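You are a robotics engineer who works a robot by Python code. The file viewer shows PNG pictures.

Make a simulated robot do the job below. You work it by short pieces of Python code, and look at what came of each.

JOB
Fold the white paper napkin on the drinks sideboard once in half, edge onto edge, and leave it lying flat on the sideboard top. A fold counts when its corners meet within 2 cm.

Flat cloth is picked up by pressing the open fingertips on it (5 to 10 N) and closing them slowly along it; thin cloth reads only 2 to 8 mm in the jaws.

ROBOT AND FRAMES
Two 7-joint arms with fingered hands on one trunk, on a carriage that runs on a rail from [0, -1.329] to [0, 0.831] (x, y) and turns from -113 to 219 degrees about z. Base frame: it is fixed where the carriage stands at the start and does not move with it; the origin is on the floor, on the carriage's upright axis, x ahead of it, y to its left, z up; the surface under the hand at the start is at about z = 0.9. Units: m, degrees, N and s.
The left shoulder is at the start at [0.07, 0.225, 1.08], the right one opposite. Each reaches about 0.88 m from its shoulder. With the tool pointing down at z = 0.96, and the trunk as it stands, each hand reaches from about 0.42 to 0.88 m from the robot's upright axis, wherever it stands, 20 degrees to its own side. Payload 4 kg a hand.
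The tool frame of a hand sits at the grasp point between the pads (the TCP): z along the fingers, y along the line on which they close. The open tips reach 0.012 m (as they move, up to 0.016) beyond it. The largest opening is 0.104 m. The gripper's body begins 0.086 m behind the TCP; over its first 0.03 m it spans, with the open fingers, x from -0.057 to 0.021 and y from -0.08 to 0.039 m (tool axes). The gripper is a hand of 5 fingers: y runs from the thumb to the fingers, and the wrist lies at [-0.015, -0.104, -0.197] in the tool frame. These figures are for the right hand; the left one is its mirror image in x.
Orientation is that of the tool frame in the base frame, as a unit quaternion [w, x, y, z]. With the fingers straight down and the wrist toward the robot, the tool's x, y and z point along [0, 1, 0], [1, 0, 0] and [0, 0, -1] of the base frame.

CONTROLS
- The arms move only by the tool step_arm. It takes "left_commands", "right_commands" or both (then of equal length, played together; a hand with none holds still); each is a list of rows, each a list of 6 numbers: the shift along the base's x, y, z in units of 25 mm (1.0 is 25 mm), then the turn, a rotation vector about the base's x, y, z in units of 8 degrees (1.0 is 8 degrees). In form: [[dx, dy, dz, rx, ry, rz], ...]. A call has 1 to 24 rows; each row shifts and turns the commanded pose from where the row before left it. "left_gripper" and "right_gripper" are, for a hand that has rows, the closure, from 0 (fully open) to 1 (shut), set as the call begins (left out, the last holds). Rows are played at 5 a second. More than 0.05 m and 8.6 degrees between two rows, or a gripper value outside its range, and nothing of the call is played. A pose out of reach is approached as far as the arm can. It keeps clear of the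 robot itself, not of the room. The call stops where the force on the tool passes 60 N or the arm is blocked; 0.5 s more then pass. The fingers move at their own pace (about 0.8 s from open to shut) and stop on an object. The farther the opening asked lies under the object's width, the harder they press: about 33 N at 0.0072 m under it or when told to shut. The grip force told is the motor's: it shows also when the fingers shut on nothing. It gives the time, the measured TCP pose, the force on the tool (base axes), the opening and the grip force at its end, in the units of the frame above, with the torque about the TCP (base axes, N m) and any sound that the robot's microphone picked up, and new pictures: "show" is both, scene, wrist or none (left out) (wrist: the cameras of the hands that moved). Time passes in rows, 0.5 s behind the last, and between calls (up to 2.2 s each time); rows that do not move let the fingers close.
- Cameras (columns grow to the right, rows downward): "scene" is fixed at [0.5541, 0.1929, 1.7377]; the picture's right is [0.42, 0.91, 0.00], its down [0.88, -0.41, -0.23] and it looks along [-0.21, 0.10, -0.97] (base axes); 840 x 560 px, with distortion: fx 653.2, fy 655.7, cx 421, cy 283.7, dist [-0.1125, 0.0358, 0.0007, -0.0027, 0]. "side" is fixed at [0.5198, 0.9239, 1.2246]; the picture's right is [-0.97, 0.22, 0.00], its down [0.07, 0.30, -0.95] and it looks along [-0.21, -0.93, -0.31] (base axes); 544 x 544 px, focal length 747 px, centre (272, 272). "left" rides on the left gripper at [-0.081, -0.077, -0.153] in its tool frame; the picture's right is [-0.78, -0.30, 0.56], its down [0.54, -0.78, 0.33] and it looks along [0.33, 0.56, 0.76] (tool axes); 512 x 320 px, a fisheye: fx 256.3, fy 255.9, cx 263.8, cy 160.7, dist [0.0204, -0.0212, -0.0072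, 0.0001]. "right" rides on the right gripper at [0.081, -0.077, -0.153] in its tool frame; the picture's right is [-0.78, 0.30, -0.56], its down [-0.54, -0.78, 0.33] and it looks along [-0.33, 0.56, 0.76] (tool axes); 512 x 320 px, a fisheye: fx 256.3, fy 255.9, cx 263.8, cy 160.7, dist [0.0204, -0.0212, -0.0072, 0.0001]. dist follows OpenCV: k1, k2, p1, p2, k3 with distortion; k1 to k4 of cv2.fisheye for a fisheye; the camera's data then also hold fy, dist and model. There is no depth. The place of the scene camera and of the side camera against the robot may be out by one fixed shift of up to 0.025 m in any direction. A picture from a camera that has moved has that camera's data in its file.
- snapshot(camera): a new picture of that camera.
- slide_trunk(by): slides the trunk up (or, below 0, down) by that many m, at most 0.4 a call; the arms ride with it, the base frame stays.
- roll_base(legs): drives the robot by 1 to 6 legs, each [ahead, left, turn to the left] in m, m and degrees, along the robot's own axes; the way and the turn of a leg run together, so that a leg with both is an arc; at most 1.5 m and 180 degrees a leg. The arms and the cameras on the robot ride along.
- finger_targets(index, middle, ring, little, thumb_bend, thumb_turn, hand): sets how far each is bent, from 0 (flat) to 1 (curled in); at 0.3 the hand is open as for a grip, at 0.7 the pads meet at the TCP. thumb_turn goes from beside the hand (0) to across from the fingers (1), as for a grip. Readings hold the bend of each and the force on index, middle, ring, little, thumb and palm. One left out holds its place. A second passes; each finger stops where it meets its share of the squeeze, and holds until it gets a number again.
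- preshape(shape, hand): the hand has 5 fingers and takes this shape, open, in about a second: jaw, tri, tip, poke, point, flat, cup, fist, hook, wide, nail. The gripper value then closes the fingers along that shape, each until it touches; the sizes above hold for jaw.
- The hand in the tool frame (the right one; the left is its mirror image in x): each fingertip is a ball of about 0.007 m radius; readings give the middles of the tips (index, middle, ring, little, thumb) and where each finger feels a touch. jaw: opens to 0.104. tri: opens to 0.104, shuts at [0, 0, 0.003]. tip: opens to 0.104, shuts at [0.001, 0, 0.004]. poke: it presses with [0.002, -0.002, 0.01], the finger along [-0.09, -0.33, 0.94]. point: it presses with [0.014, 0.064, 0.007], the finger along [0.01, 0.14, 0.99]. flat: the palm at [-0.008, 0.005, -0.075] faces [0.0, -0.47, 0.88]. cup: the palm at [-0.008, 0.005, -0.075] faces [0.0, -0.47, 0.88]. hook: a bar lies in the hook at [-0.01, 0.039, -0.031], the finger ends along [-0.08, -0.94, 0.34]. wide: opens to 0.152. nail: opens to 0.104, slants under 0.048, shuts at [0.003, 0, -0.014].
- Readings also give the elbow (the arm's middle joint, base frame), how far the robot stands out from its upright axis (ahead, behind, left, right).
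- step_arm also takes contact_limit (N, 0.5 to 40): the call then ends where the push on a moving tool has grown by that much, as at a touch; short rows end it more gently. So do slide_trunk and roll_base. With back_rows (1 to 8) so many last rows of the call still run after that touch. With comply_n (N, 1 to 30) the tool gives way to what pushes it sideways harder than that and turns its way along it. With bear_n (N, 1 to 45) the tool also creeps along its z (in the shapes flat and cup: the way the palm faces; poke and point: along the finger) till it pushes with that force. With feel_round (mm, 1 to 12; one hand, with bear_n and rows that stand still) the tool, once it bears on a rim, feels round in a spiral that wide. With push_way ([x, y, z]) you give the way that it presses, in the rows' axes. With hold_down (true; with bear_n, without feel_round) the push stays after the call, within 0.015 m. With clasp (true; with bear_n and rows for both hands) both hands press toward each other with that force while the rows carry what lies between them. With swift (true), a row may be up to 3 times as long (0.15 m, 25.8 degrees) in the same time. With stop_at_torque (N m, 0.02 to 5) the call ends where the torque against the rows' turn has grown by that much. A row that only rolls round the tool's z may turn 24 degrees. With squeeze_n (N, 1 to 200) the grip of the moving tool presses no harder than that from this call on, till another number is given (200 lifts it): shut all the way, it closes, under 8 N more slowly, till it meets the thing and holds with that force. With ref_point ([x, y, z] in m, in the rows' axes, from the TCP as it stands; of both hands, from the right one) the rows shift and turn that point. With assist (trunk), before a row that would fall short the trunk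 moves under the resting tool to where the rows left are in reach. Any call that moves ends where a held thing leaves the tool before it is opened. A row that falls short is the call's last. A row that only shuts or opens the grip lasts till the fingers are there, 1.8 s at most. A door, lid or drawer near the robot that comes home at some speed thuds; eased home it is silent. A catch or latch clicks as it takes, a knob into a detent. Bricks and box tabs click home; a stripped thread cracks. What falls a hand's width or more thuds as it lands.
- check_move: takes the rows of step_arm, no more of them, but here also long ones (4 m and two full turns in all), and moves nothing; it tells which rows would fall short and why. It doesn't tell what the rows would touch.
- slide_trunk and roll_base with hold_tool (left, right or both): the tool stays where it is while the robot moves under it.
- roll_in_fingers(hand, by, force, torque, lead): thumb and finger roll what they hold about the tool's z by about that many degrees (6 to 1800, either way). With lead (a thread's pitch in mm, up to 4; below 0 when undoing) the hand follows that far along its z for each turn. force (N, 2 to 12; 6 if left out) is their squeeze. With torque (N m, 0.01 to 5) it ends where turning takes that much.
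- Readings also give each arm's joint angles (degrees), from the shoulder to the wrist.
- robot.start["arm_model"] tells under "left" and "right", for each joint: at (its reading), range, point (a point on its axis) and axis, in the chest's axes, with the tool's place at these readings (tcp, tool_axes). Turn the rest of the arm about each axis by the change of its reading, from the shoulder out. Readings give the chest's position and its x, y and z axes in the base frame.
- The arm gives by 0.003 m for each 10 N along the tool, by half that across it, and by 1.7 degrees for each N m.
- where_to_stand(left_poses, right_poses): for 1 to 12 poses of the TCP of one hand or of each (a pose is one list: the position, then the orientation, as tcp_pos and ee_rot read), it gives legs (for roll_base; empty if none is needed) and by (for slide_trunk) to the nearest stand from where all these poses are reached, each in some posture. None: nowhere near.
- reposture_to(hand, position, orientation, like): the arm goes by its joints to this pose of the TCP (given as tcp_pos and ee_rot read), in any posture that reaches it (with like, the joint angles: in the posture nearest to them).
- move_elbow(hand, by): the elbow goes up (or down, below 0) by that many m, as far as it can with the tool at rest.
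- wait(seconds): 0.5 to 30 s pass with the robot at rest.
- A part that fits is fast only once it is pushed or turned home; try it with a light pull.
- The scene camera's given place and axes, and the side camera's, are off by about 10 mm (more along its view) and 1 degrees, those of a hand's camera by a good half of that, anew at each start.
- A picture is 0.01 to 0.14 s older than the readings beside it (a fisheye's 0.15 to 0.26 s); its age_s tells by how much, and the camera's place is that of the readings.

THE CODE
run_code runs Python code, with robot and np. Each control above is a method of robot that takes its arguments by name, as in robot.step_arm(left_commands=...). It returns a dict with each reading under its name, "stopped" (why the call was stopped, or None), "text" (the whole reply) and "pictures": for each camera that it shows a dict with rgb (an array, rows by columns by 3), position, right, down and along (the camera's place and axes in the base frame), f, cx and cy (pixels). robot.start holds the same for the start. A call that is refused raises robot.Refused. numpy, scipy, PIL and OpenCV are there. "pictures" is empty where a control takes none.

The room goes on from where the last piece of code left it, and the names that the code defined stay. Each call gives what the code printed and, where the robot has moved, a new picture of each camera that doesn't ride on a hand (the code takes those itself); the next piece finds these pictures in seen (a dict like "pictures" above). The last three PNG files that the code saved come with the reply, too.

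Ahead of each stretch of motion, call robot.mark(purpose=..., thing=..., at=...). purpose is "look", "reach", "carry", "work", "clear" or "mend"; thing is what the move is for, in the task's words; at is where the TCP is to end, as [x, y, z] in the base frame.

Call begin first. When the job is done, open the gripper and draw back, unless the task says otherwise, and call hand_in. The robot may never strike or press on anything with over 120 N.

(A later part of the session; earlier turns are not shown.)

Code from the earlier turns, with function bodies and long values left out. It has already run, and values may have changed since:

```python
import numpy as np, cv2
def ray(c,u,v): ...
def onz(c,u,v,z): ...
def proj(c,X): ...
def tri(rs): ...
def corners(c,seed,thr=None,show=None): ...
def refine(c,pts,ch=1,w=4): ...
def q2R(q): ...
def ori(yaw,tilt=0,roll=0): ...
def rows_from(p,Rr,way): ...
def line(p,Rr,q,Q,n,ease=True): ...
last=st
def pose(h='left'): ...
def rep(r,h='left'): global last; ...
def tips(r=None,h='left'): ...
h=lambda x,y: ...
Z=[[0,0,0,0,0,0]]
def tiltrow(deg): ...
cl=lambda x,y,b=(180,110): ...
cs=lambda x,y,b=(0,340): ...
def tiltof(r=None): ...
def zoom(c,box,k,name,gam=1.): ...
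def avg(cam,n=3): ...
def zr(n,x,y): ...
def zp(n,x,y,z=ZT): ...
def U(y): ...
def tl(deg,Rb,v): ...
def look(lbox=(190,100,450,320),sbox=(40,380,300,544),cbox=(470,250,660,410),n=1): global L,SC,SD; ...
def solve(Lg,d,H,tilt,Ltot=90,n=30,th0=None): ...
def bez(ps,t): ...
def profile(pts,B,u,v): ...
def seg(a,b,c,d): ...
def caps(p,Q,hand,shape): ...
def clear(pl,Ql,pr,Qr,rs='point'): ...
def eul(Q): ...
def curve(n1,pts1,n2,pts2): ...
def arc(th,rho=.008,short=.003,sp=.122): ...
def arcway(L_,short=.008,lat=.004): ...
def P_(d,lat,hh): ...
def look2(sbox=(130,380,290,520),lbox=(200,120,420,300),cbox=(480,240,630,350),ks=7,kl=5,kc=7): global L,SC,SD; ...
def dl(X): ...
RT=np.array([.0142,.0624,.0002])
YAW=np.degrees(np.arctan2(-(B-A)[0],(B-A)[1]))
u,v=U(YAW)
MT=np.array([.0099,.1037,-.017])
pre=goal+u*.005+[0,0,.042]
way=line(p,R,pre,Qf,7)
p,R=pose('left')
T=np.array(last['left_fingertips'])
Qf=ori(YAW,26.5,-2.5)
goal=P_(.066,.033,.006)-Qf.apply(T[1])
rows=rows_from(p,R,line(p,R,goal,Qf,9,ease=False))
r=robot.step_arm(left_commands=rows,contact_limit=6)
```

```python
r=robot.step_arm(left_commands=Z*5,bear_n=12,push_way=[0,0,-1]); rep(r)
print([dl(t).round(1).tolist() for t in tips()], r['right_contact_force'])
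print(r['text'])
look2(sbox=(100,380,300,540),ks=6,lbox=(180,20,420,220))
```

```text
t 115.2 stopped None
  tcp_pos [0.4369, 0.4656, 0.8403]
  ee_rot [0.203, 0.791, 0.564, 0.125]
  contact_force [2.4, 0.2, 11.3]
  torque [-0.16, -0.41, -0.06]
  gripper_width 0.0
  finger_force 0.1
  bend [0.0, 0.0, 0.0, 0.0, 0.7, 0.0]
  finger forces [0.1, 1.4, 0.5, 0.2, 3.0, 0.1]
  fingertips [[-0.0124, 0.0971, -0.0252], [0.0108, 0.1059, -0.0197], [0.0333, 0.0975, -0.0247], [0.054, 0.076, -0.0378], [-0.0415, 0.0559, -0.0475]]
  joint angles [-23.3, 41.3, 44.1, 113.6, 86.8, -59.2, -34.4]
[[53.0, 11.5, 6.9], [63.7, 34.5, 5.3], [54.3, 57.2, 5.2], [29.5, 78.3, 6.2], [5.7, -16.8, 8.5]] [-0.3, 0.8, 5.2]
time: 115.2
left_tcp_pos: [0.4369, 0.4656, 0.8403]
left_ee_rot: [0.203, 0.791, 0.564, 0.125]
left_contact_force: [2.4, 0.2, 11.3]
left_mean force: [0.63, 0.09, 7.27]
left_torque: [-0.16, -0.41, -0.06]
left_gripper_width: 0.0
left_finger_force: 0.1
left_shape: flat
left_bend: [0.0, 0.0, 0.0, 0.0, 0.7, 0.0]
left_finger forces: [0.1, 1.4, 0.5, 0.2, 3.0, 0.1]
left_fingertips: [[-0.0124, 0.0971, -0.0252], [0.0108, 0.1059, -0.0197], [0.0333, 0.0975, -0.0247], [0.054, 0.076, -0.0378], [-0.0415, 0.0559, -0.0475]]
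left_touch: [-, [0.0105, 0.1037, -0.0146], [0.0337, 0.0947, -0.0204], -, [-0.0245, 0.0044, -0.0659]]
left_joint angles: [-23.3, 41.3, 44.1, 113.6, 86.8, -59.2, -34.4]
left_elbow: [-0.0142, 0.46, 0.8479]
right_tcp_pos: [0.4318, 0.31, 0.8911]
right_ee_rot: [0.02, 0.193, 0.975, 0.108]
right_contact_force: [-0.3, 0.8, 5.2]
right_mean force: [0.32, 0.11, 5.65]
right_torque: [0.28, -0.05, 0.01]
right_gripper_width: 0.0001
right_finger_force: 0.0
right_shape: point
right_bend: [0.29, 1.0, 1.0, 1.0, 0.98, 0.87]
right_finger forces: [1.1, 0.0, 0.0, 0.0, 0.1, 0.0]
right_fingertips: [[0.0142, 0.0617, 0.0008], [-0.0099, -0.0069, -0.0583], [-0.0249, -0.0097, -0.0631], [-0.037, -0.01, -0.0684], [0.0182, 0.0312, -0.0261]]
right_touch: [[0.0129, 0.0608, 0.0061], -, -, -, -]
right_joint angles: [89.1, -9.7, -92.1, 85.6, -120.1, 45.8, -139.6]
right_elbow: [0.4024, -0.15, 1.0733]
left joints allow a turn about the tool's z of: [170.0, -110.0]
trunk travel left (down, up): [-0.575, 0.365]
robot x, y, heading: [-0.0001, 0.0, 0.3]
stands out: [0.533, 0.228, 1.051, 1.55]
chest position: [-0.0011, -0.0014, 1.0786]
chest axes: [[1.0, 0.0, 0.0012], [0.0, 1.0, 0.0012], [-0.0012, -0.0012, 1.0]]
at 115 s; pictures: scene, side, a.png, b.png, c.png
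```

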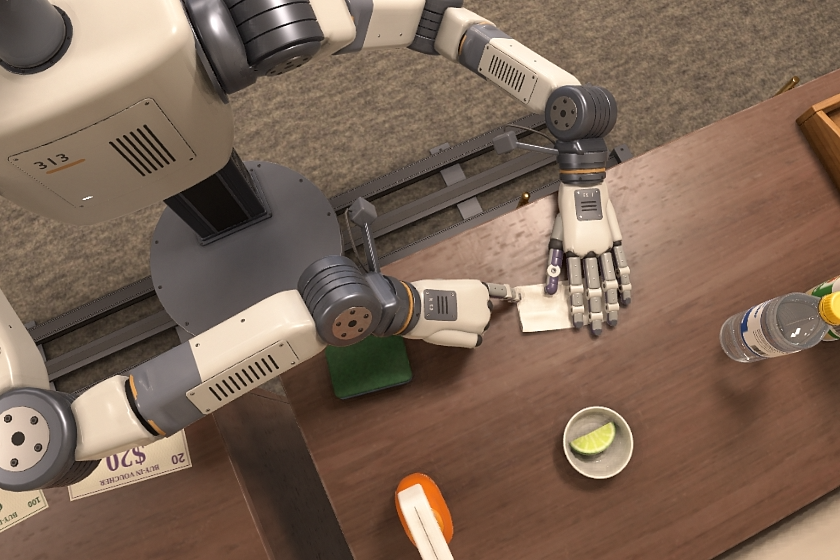

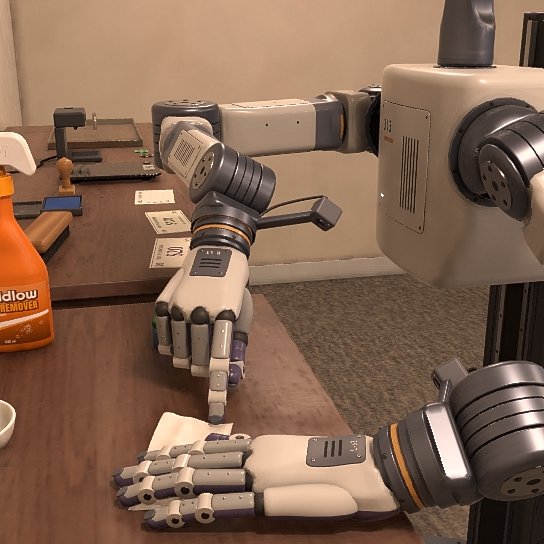

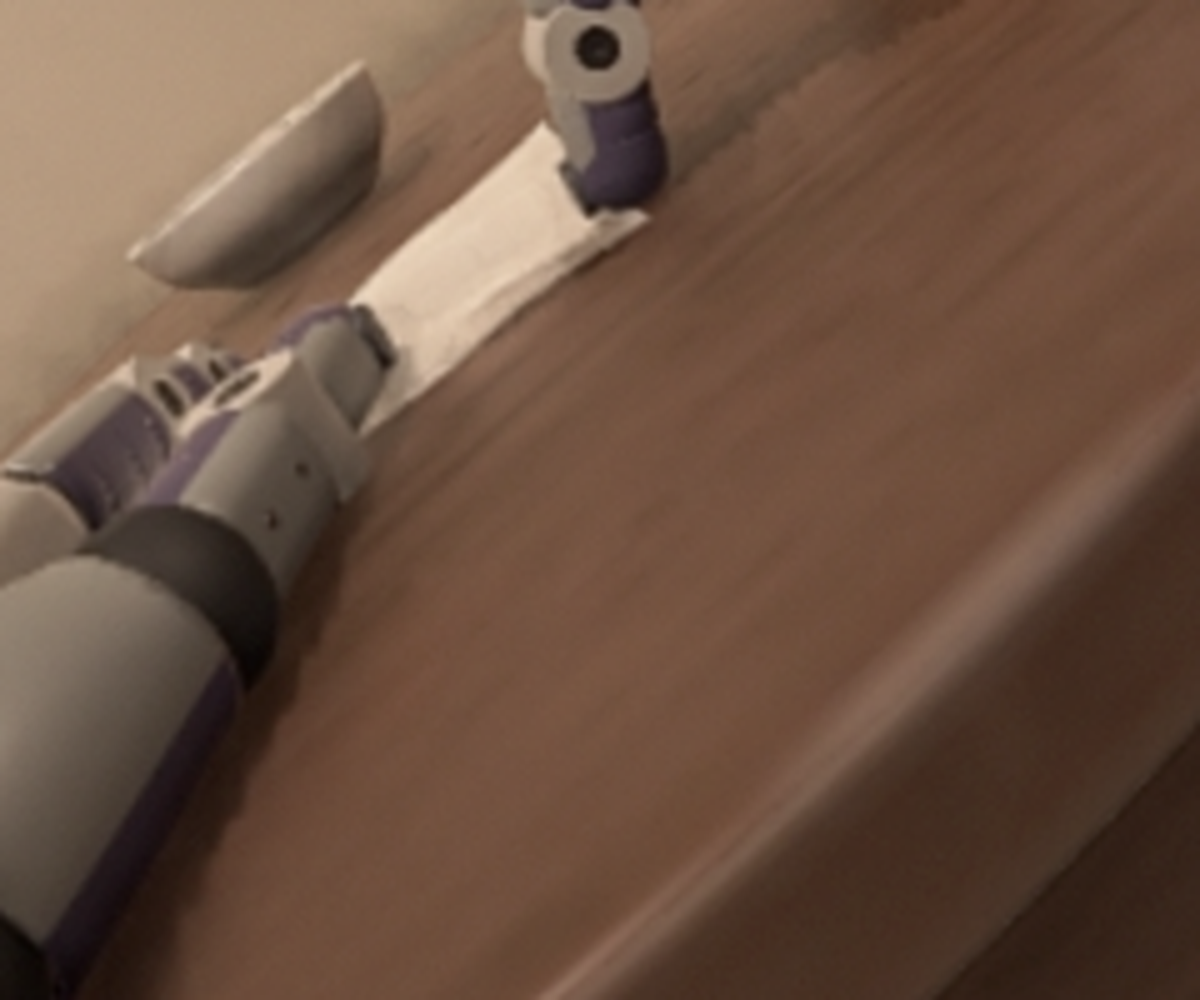

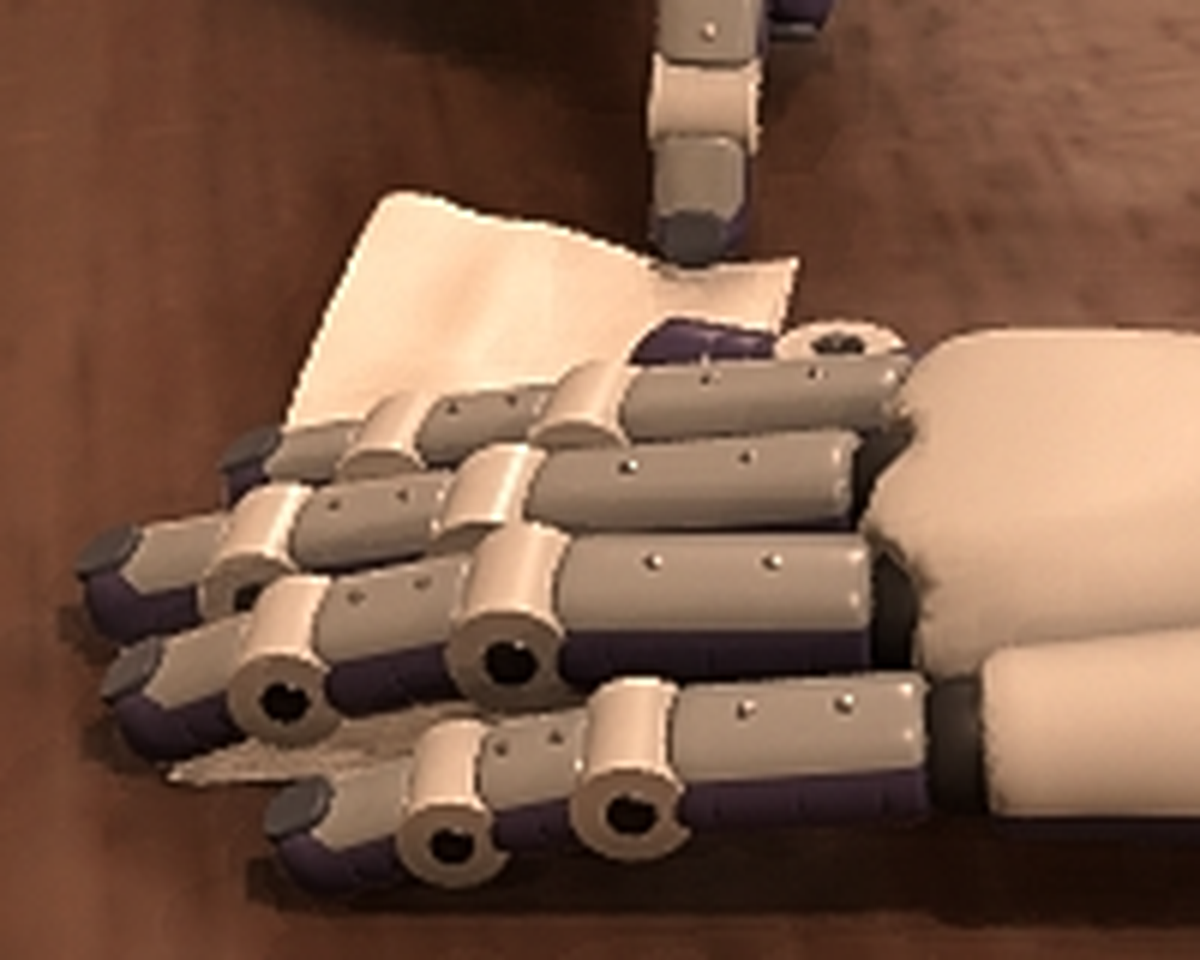

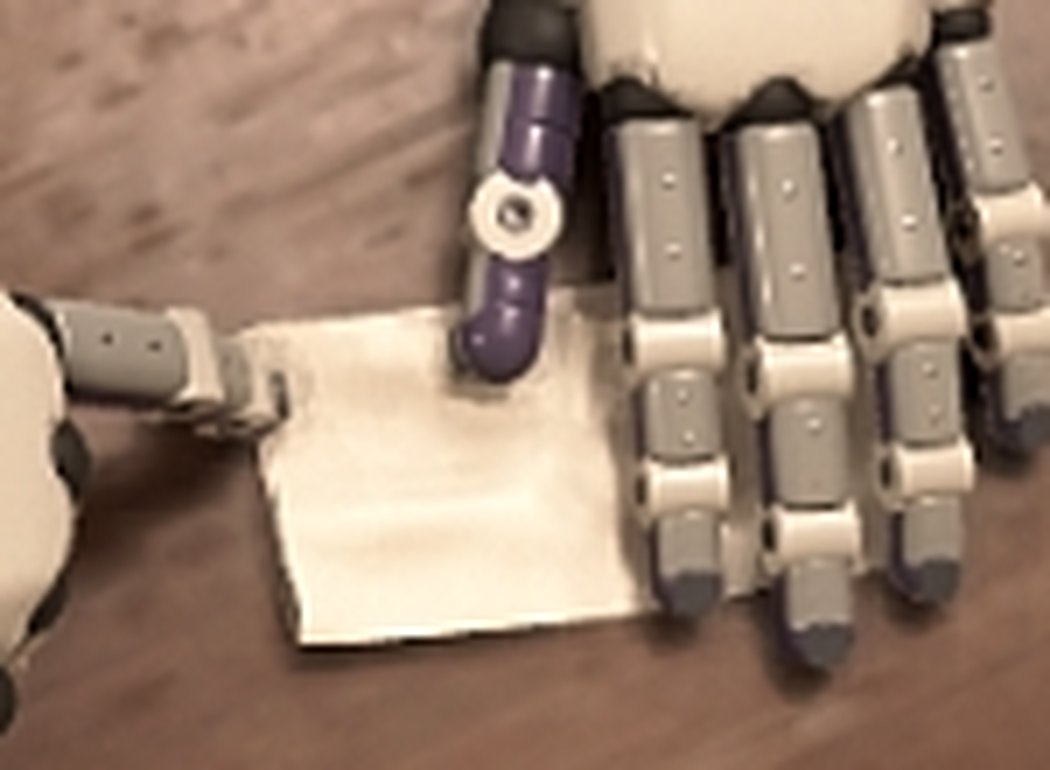

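```python
pr,Rr=pose('right')
RTn=np.array(last['right_fingertips'][0])
Qr=ori(68,12)
t0=tips(h='right')[0]
over=P_(.055,-.014,.040)-Qr.apply(RT)
way=[(pr+[0,0,.010],Qr),(pr+[0,0,.024]+(over-pr)*np.array([.08,.08,0]),Qr)]
way+=line(way[-1][0],Qr,over,Qr,4)
rows=rows_from(pr,Rr,way)
print(robot.check_move(right_commands=rows)['text'])
robot.mark(purpose='reach',thing='the right half of the fold of the napkin',at=[float(x) for x in over])
r=robot.step_arm(right_commands=rows); rep(r,'right')
print(dl(tips(h='right')[0]).round(1), r['left_contact_force'])
look2(sbox=(100,380,300,540),ks=6,lbox=(180,0,420,200))
```

```text
every row is in reach
right fingertips at the last pose, as now bent (base frame): [[0.498, 0.407, 0.938], [0.491, 0.325, 0.981], [0.503, 0.316, 0.986], [0.514, 0.311, 0.99], [0.481, 0.375, 0.958]]
t 117.6 stopped None
  tcp_pos [0.4881, 0.3461, 0.9265]
  ee_rot [0.022, 0.19, 0.977, 0.097]
  contact_force [-0.2, -0.9, -0.3]
  torque [0.0, 0.0, 0.01]
  gripper_width 0.0001
  finger_force 0.1
  bend [0.29, 1.0, 1.0, 1.0, 0.98, 0.87]
  finger forces [0.0, 0.0, 0.0, 0.0, 0.0, 0.0]
  fingertips [[0.0142, 0.0617, 0.0008], [-0.0099, -0.0069, -0.0583], [-0.0249, -0.0097, -0.0631], [-0.037, -0.01, -0.0684], [0.0182, 0.0312, -0.0261]]
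  joint angles [91.6, -17.3, -88.3, 65.2, -104.6, 45.5, -159.5]
[ 54.7 -12.6  36.8] [-0.1, 0.5, 11.0]
at 118 s; pictures: scene, side, a.png, b.png, c.png
```

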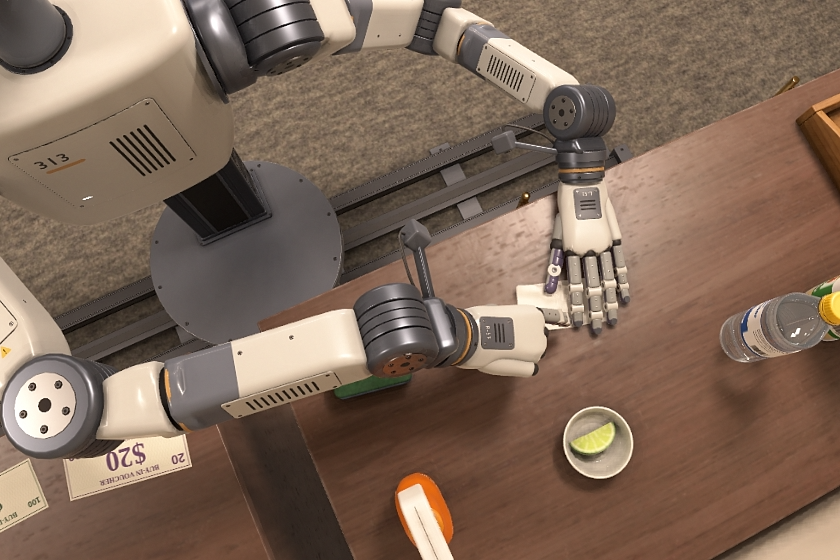

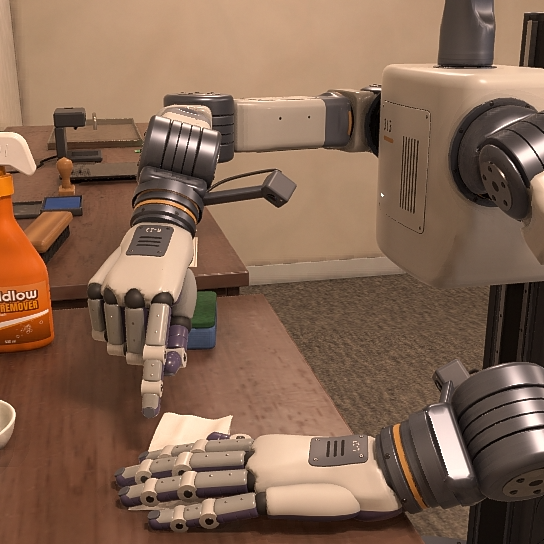

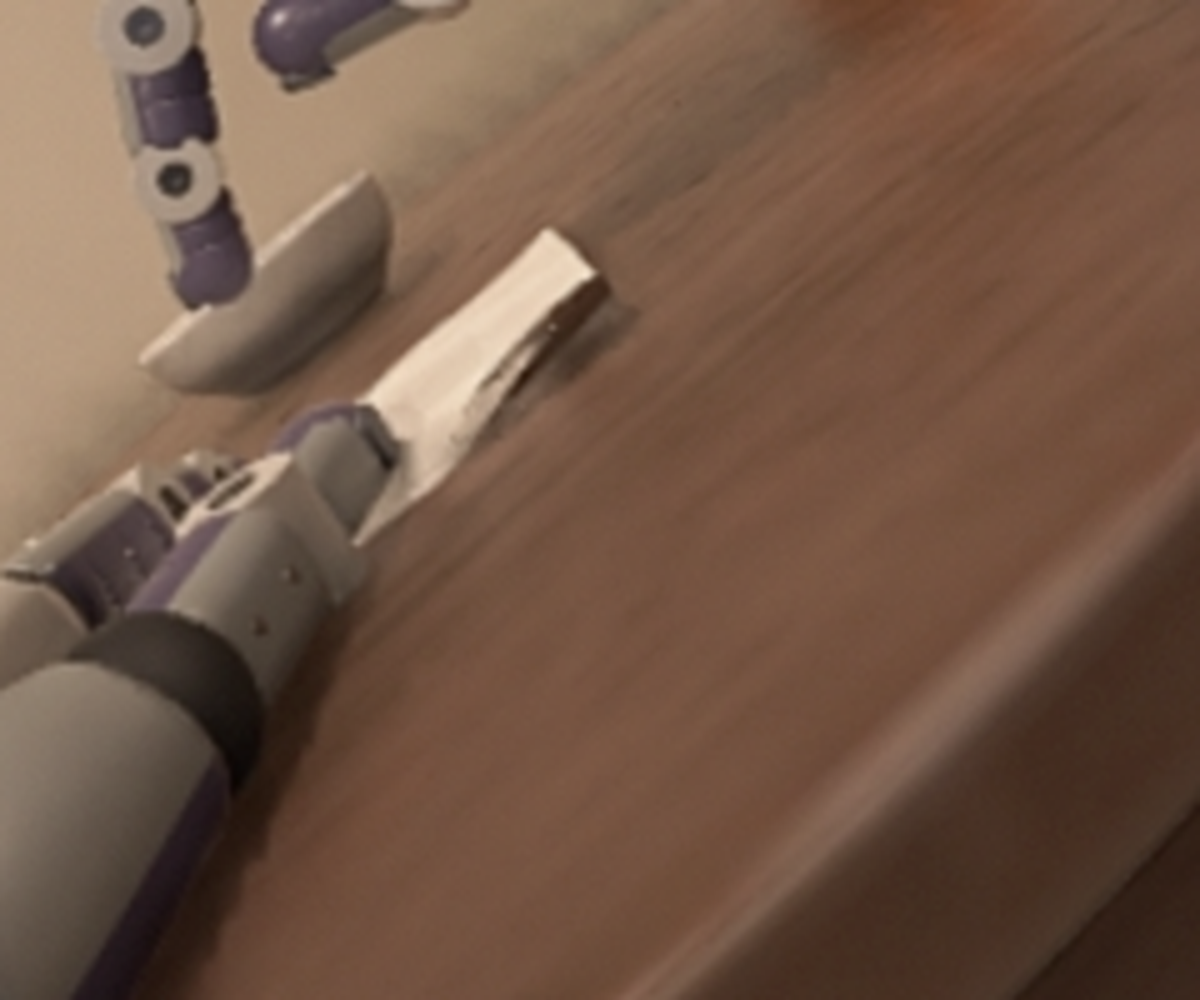

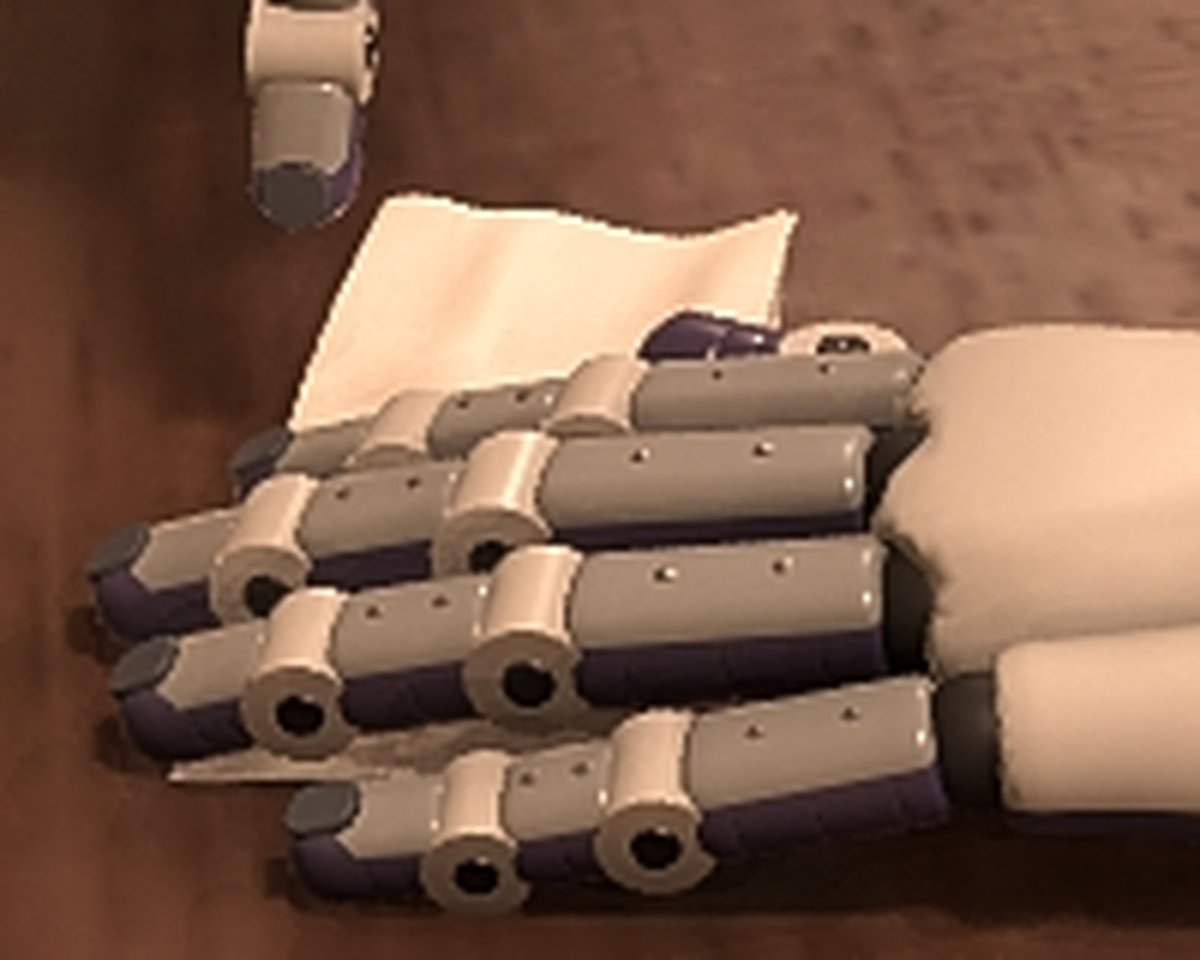

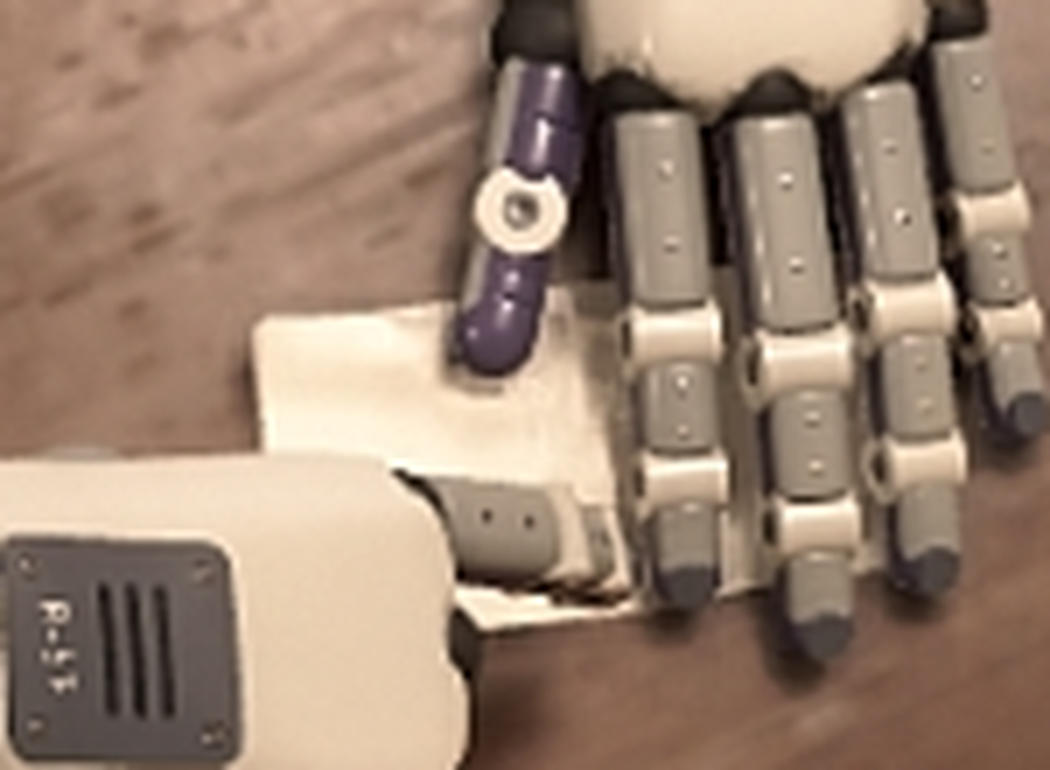

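```python
FA=tri([zr('SC',303,645),zr('SD',392,196)]) if True else None
print(FA)
for x,y in [(303,645),(480,630),(640,610),(740,592),(875,575)]:
    print(dl(zp('SC',x,y,.903)).round(1),dl(zp('SC',x,y,.912)).round(1))
print('FB side',dl(zp('SD',165,778,.903)))
print('D',tri([zr('SC',255,322),zr('SD',790,210),zr('L',597,275)]))
print('A',tri([zr('SD',799,218),zr('L',610,290)]))
RC=avg('right',1)
from PIL import Image
Image.fromarray(RC['rgb']).resize((1280,800),Image.BICUBIC).save('a.png')
```

```text
(array([0.4849, 0.357 , 0.9083]), [np.float64(0.0016839266507535087), np.float64(0.0016839266507535906)])
[ 59.7 -63.3   2. ] [ 61.  -64.9  11. ]
[ 60.8 -30.4   2. ] [ 62.  -32.3  11. ]
[60.6 -0.2  2. ] [61.8 -2.4 11. ]
[59.4 19.   2. ] [60.7 16.5 11. ]
[59.3 44.8  2. ] [60.6 42.  11. ]
FB side [53.5942 61.3794  2.    ]
D (array([0.4301, 0.3778, 0.9095]), [np.float64(0.0019591703760245354), np.float64(0.0011999431621850392), np.float64(0.00259509584178797)])
A (array([0.429 , 0.3797, 0.9083]), [np.float64(0.001923478247373348), np.float64(0.0019234782473734522)])
at 118 s; pictures: a.png
```

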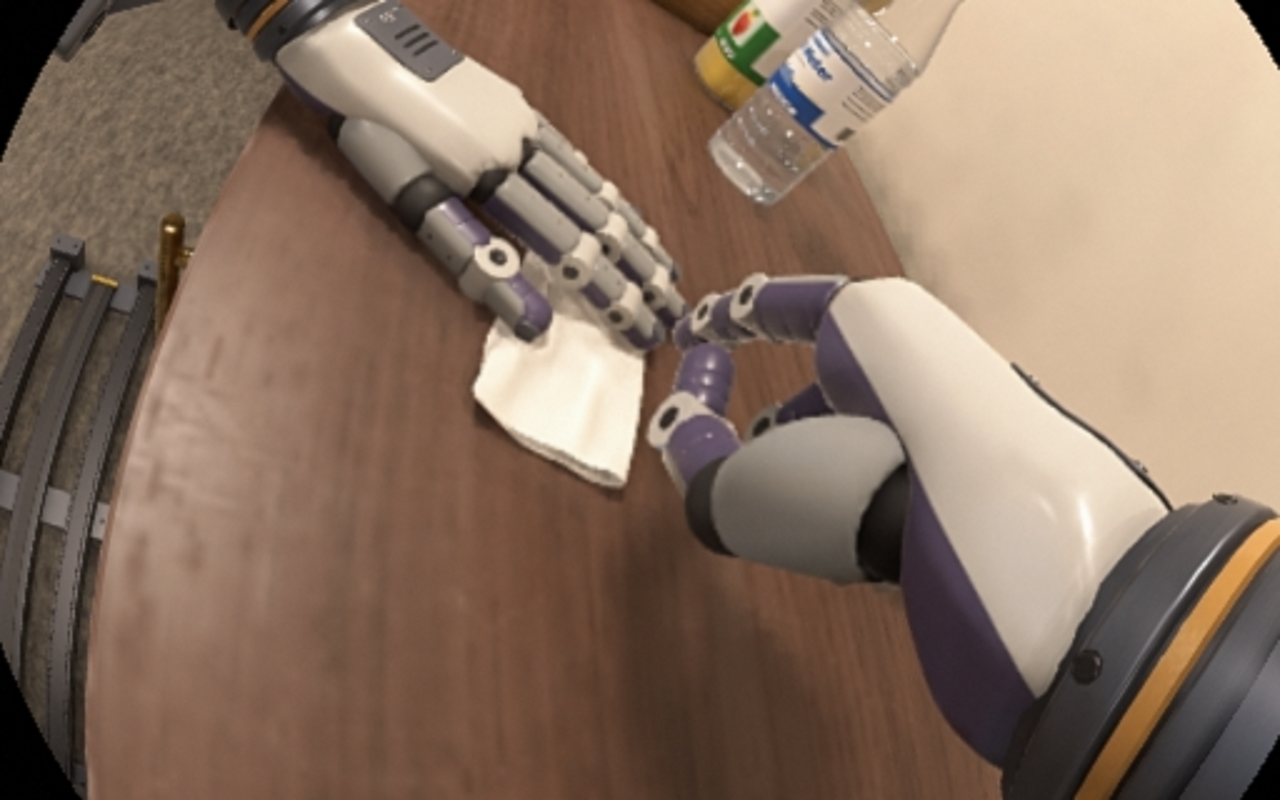

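```python
pr,Rr=pose('right')
RTn=np.array(last['right_fingertips'][0])
g=P_(.0555,-.010,.006)-Qr.apply(RTn)
e=P_(.0555,-.057,.006)-Qr.apply(RTn)
robot.mark(purpose='work',thing='crease the fold of the napkin',at=[float(x) for x in e])
r=robot.step_arm(right_commands=rows_from(pr,Rr,line(pr,Rr,g,Qr,7,ease=False)),contact_limit=2.5); rep(r,'right')
print(dl(tips(h='right')[0]).round(1), r['left_contact_force'])
look2(sbox=(100,380,300,540),ks=6,lbox=(180,0,420,200))
```

```text
t 119.5 stopped None
  tcp_pos [0.4903, 0.3469, 0.8952]
  ee_rot [0.02, 0.188, 0.977, 0.103]
  contact_force [-0.7, 0.2, 0.1]
  torque [0.03, -0.01, -0.01]
  gripper_width 0.0001
  finger_force 0.0
  bend [0.29, 1.0, 1.0, 1.0, 0.98, 0.87]
  finger forces [0.0, 0.0, 0.0, 0.1, 0.0, 0.0]
  fingertips [[0.014, 0.0637, 0.0], [-0.0099, -0.0069, -0.0583], [-0.0249, -0.0097, -0.0631], [-0.037, -0.01, -0.0684], [0.0182, 0.0312, -0.0261]]
  joint angles [88.4, -17.3, -90.7, 64.9, -107.0, 42.2, -158.9]
[56.6 -9.6  7.5] [0.0, 0.5, 11.7]
at 120 s; pictures: scene, side, a.png, b.png, c.png
```

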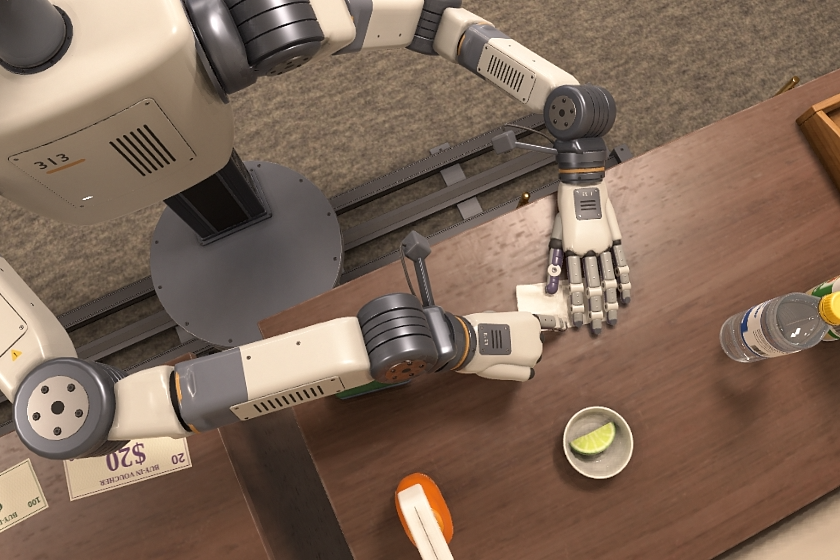

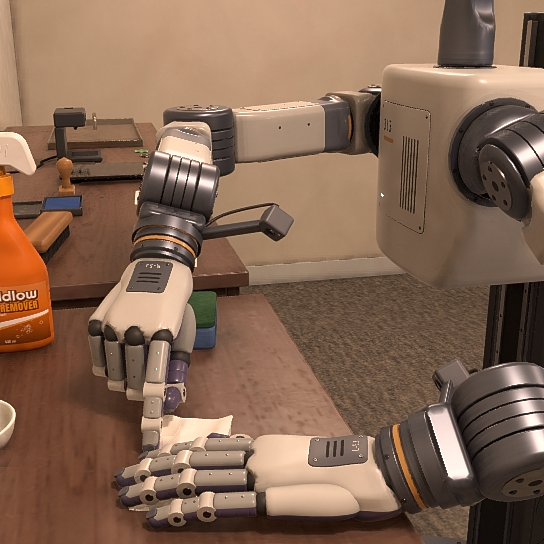

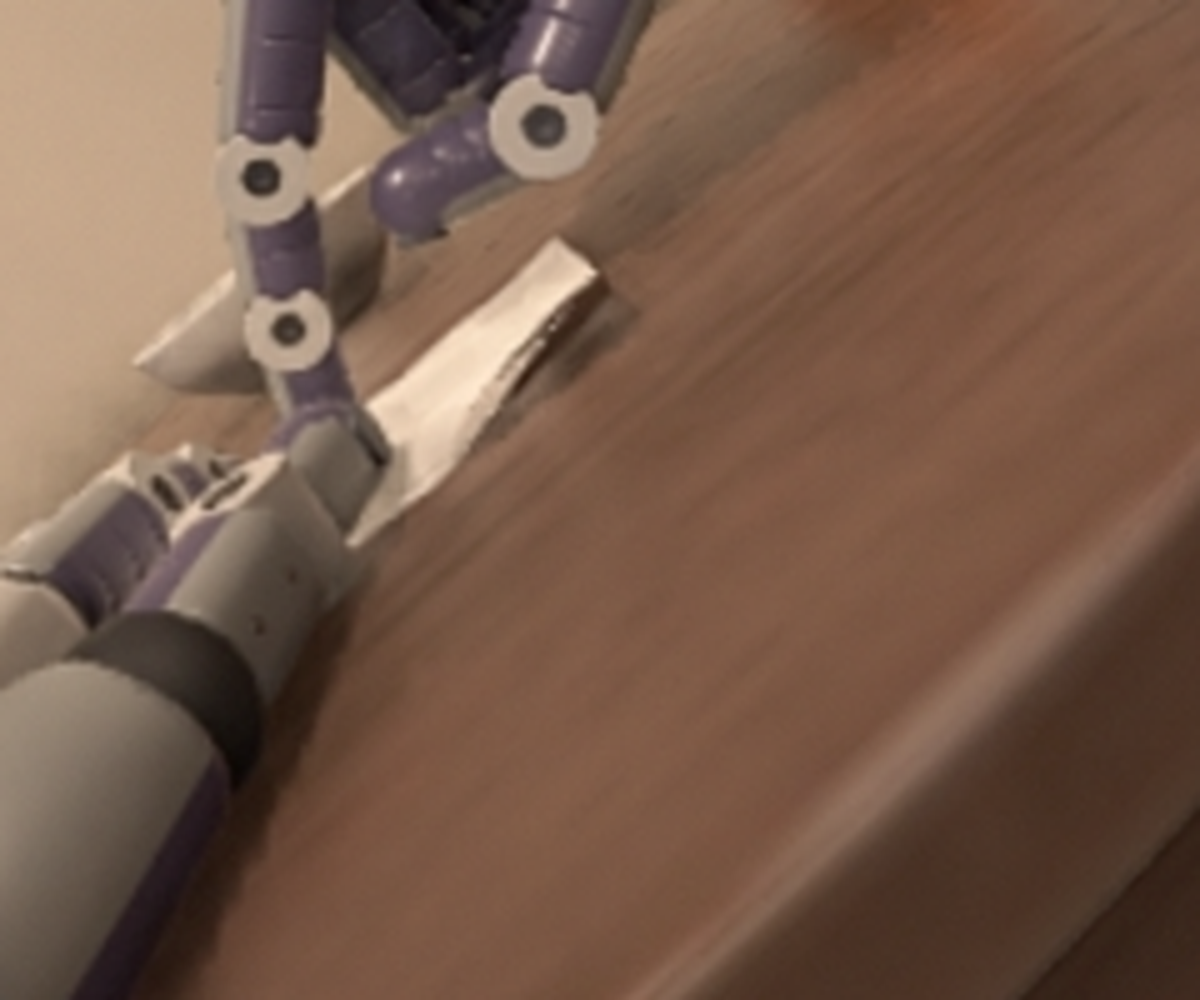

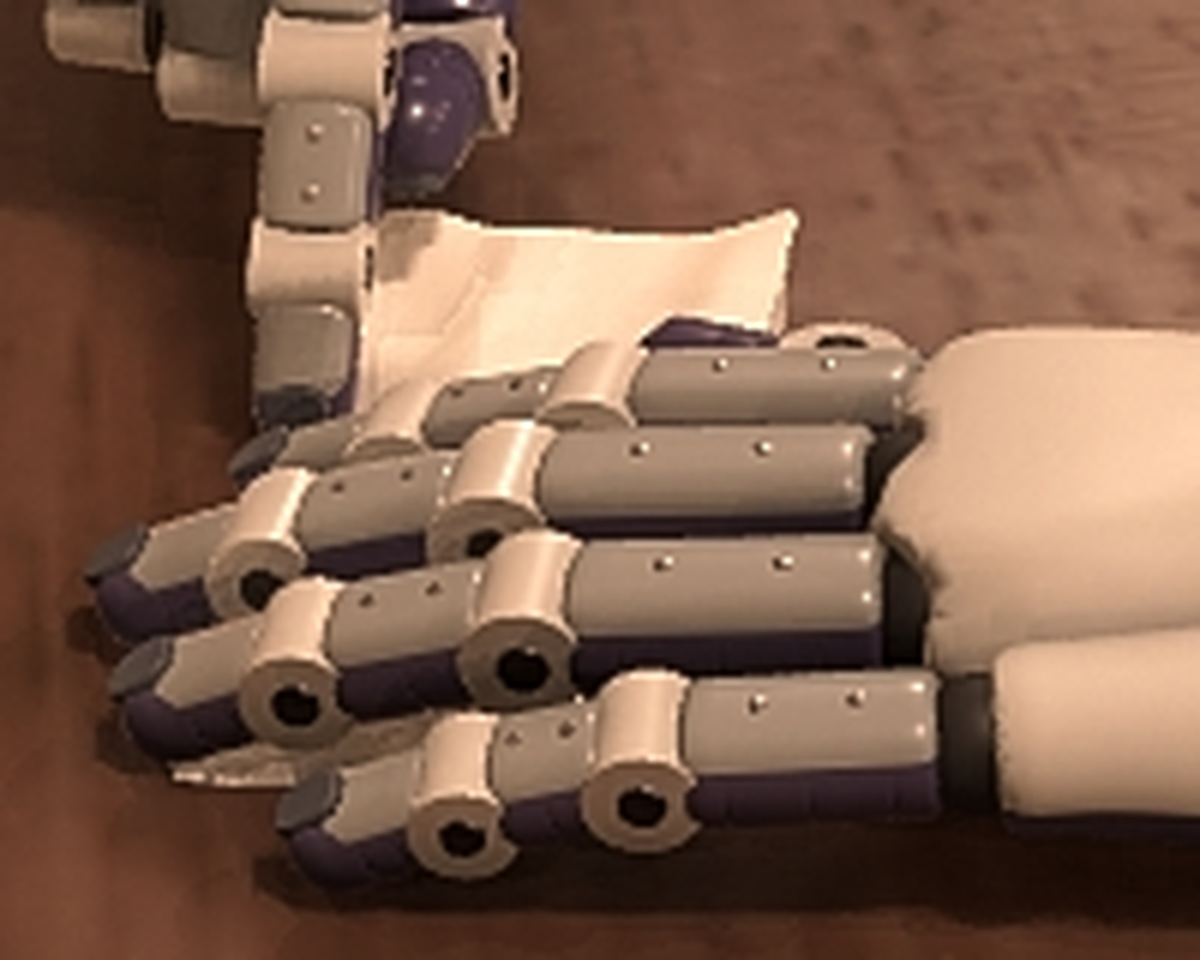

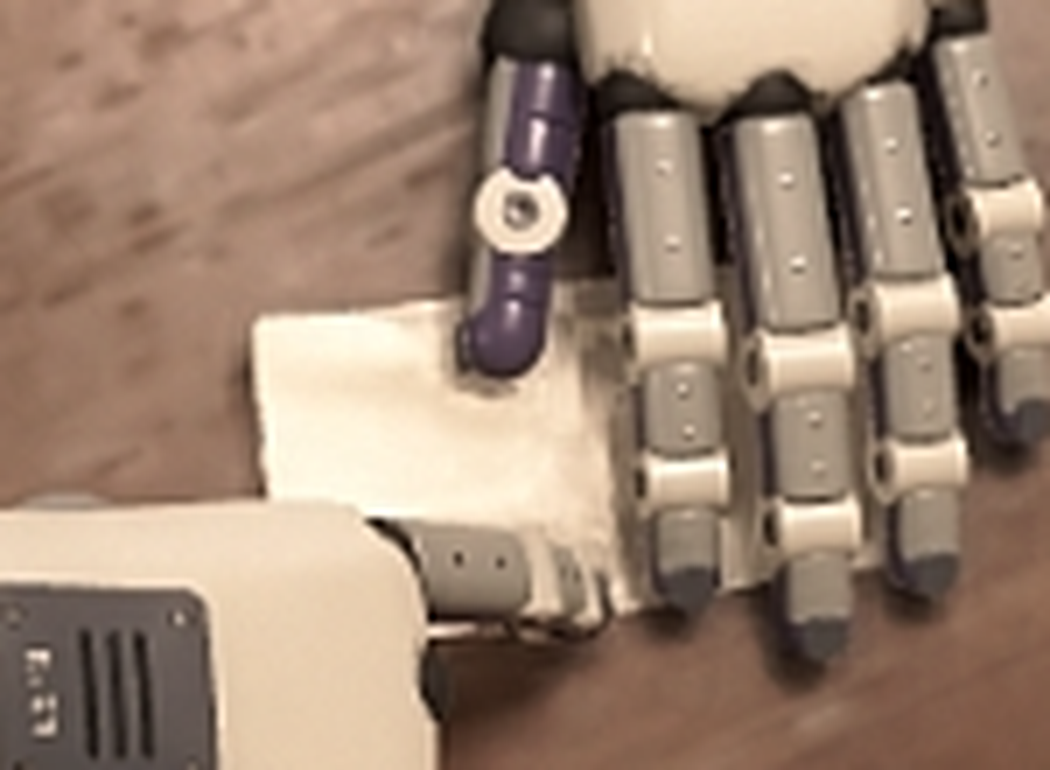

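```python
pr,Rr=pose('right')
t0=tips(h='right')[0]
dv=P_(.0555,-.058,.0068)-t0
rows=rows_from(pr,Rr,line(pr,Rr,pr+dv,Rr,9))
r=robot.step_arm(right_commands=rows,bear_n=1.5,push_way=[0,0,-1]); rep(r,'right')
print(dl(tips(h='right')[0]).round(1), r['left_contact_force'])
look2(sbox=(100,380,300,540),ks=6,lbox=(180,0,420,200))
```

```text
t 121.9 stopped None
  tcp_pos [0.4723, 0.302, 0.8925]
  ee_rot [0.019, 0.189, 0.976, 0.104]
  contact_force [0.5, 1.6, 1.6]
  torque [0.1, -0.02, -0.04]
  gripper_width 0.0001
  finger_force 0.0
  bend [0.28, 1.0, 1.0, 1.0, 0.98, 0.87]
  finger forces [0.1, 0.0, 0.1, 0.1, 0.0, 0.0]
  fingertips [[0.014, 0.0637, 0.0], [-0.0099, -0.0069, -0.0583], [-0.0249, -0.0097, -0.0631], [-0.037, -0.01, -0.0684], [0.0182, 0.0312, -0.0261]]
  joint angles [89.2, -8.6, -91.9, 79.2, -112.3, 42.8, -150.3]
[ 54.  -57.9   4.9] [-0.2, -0.4, 10.9]
at 122 s; pictures: scene, side, a.png, b.png, c.png
```

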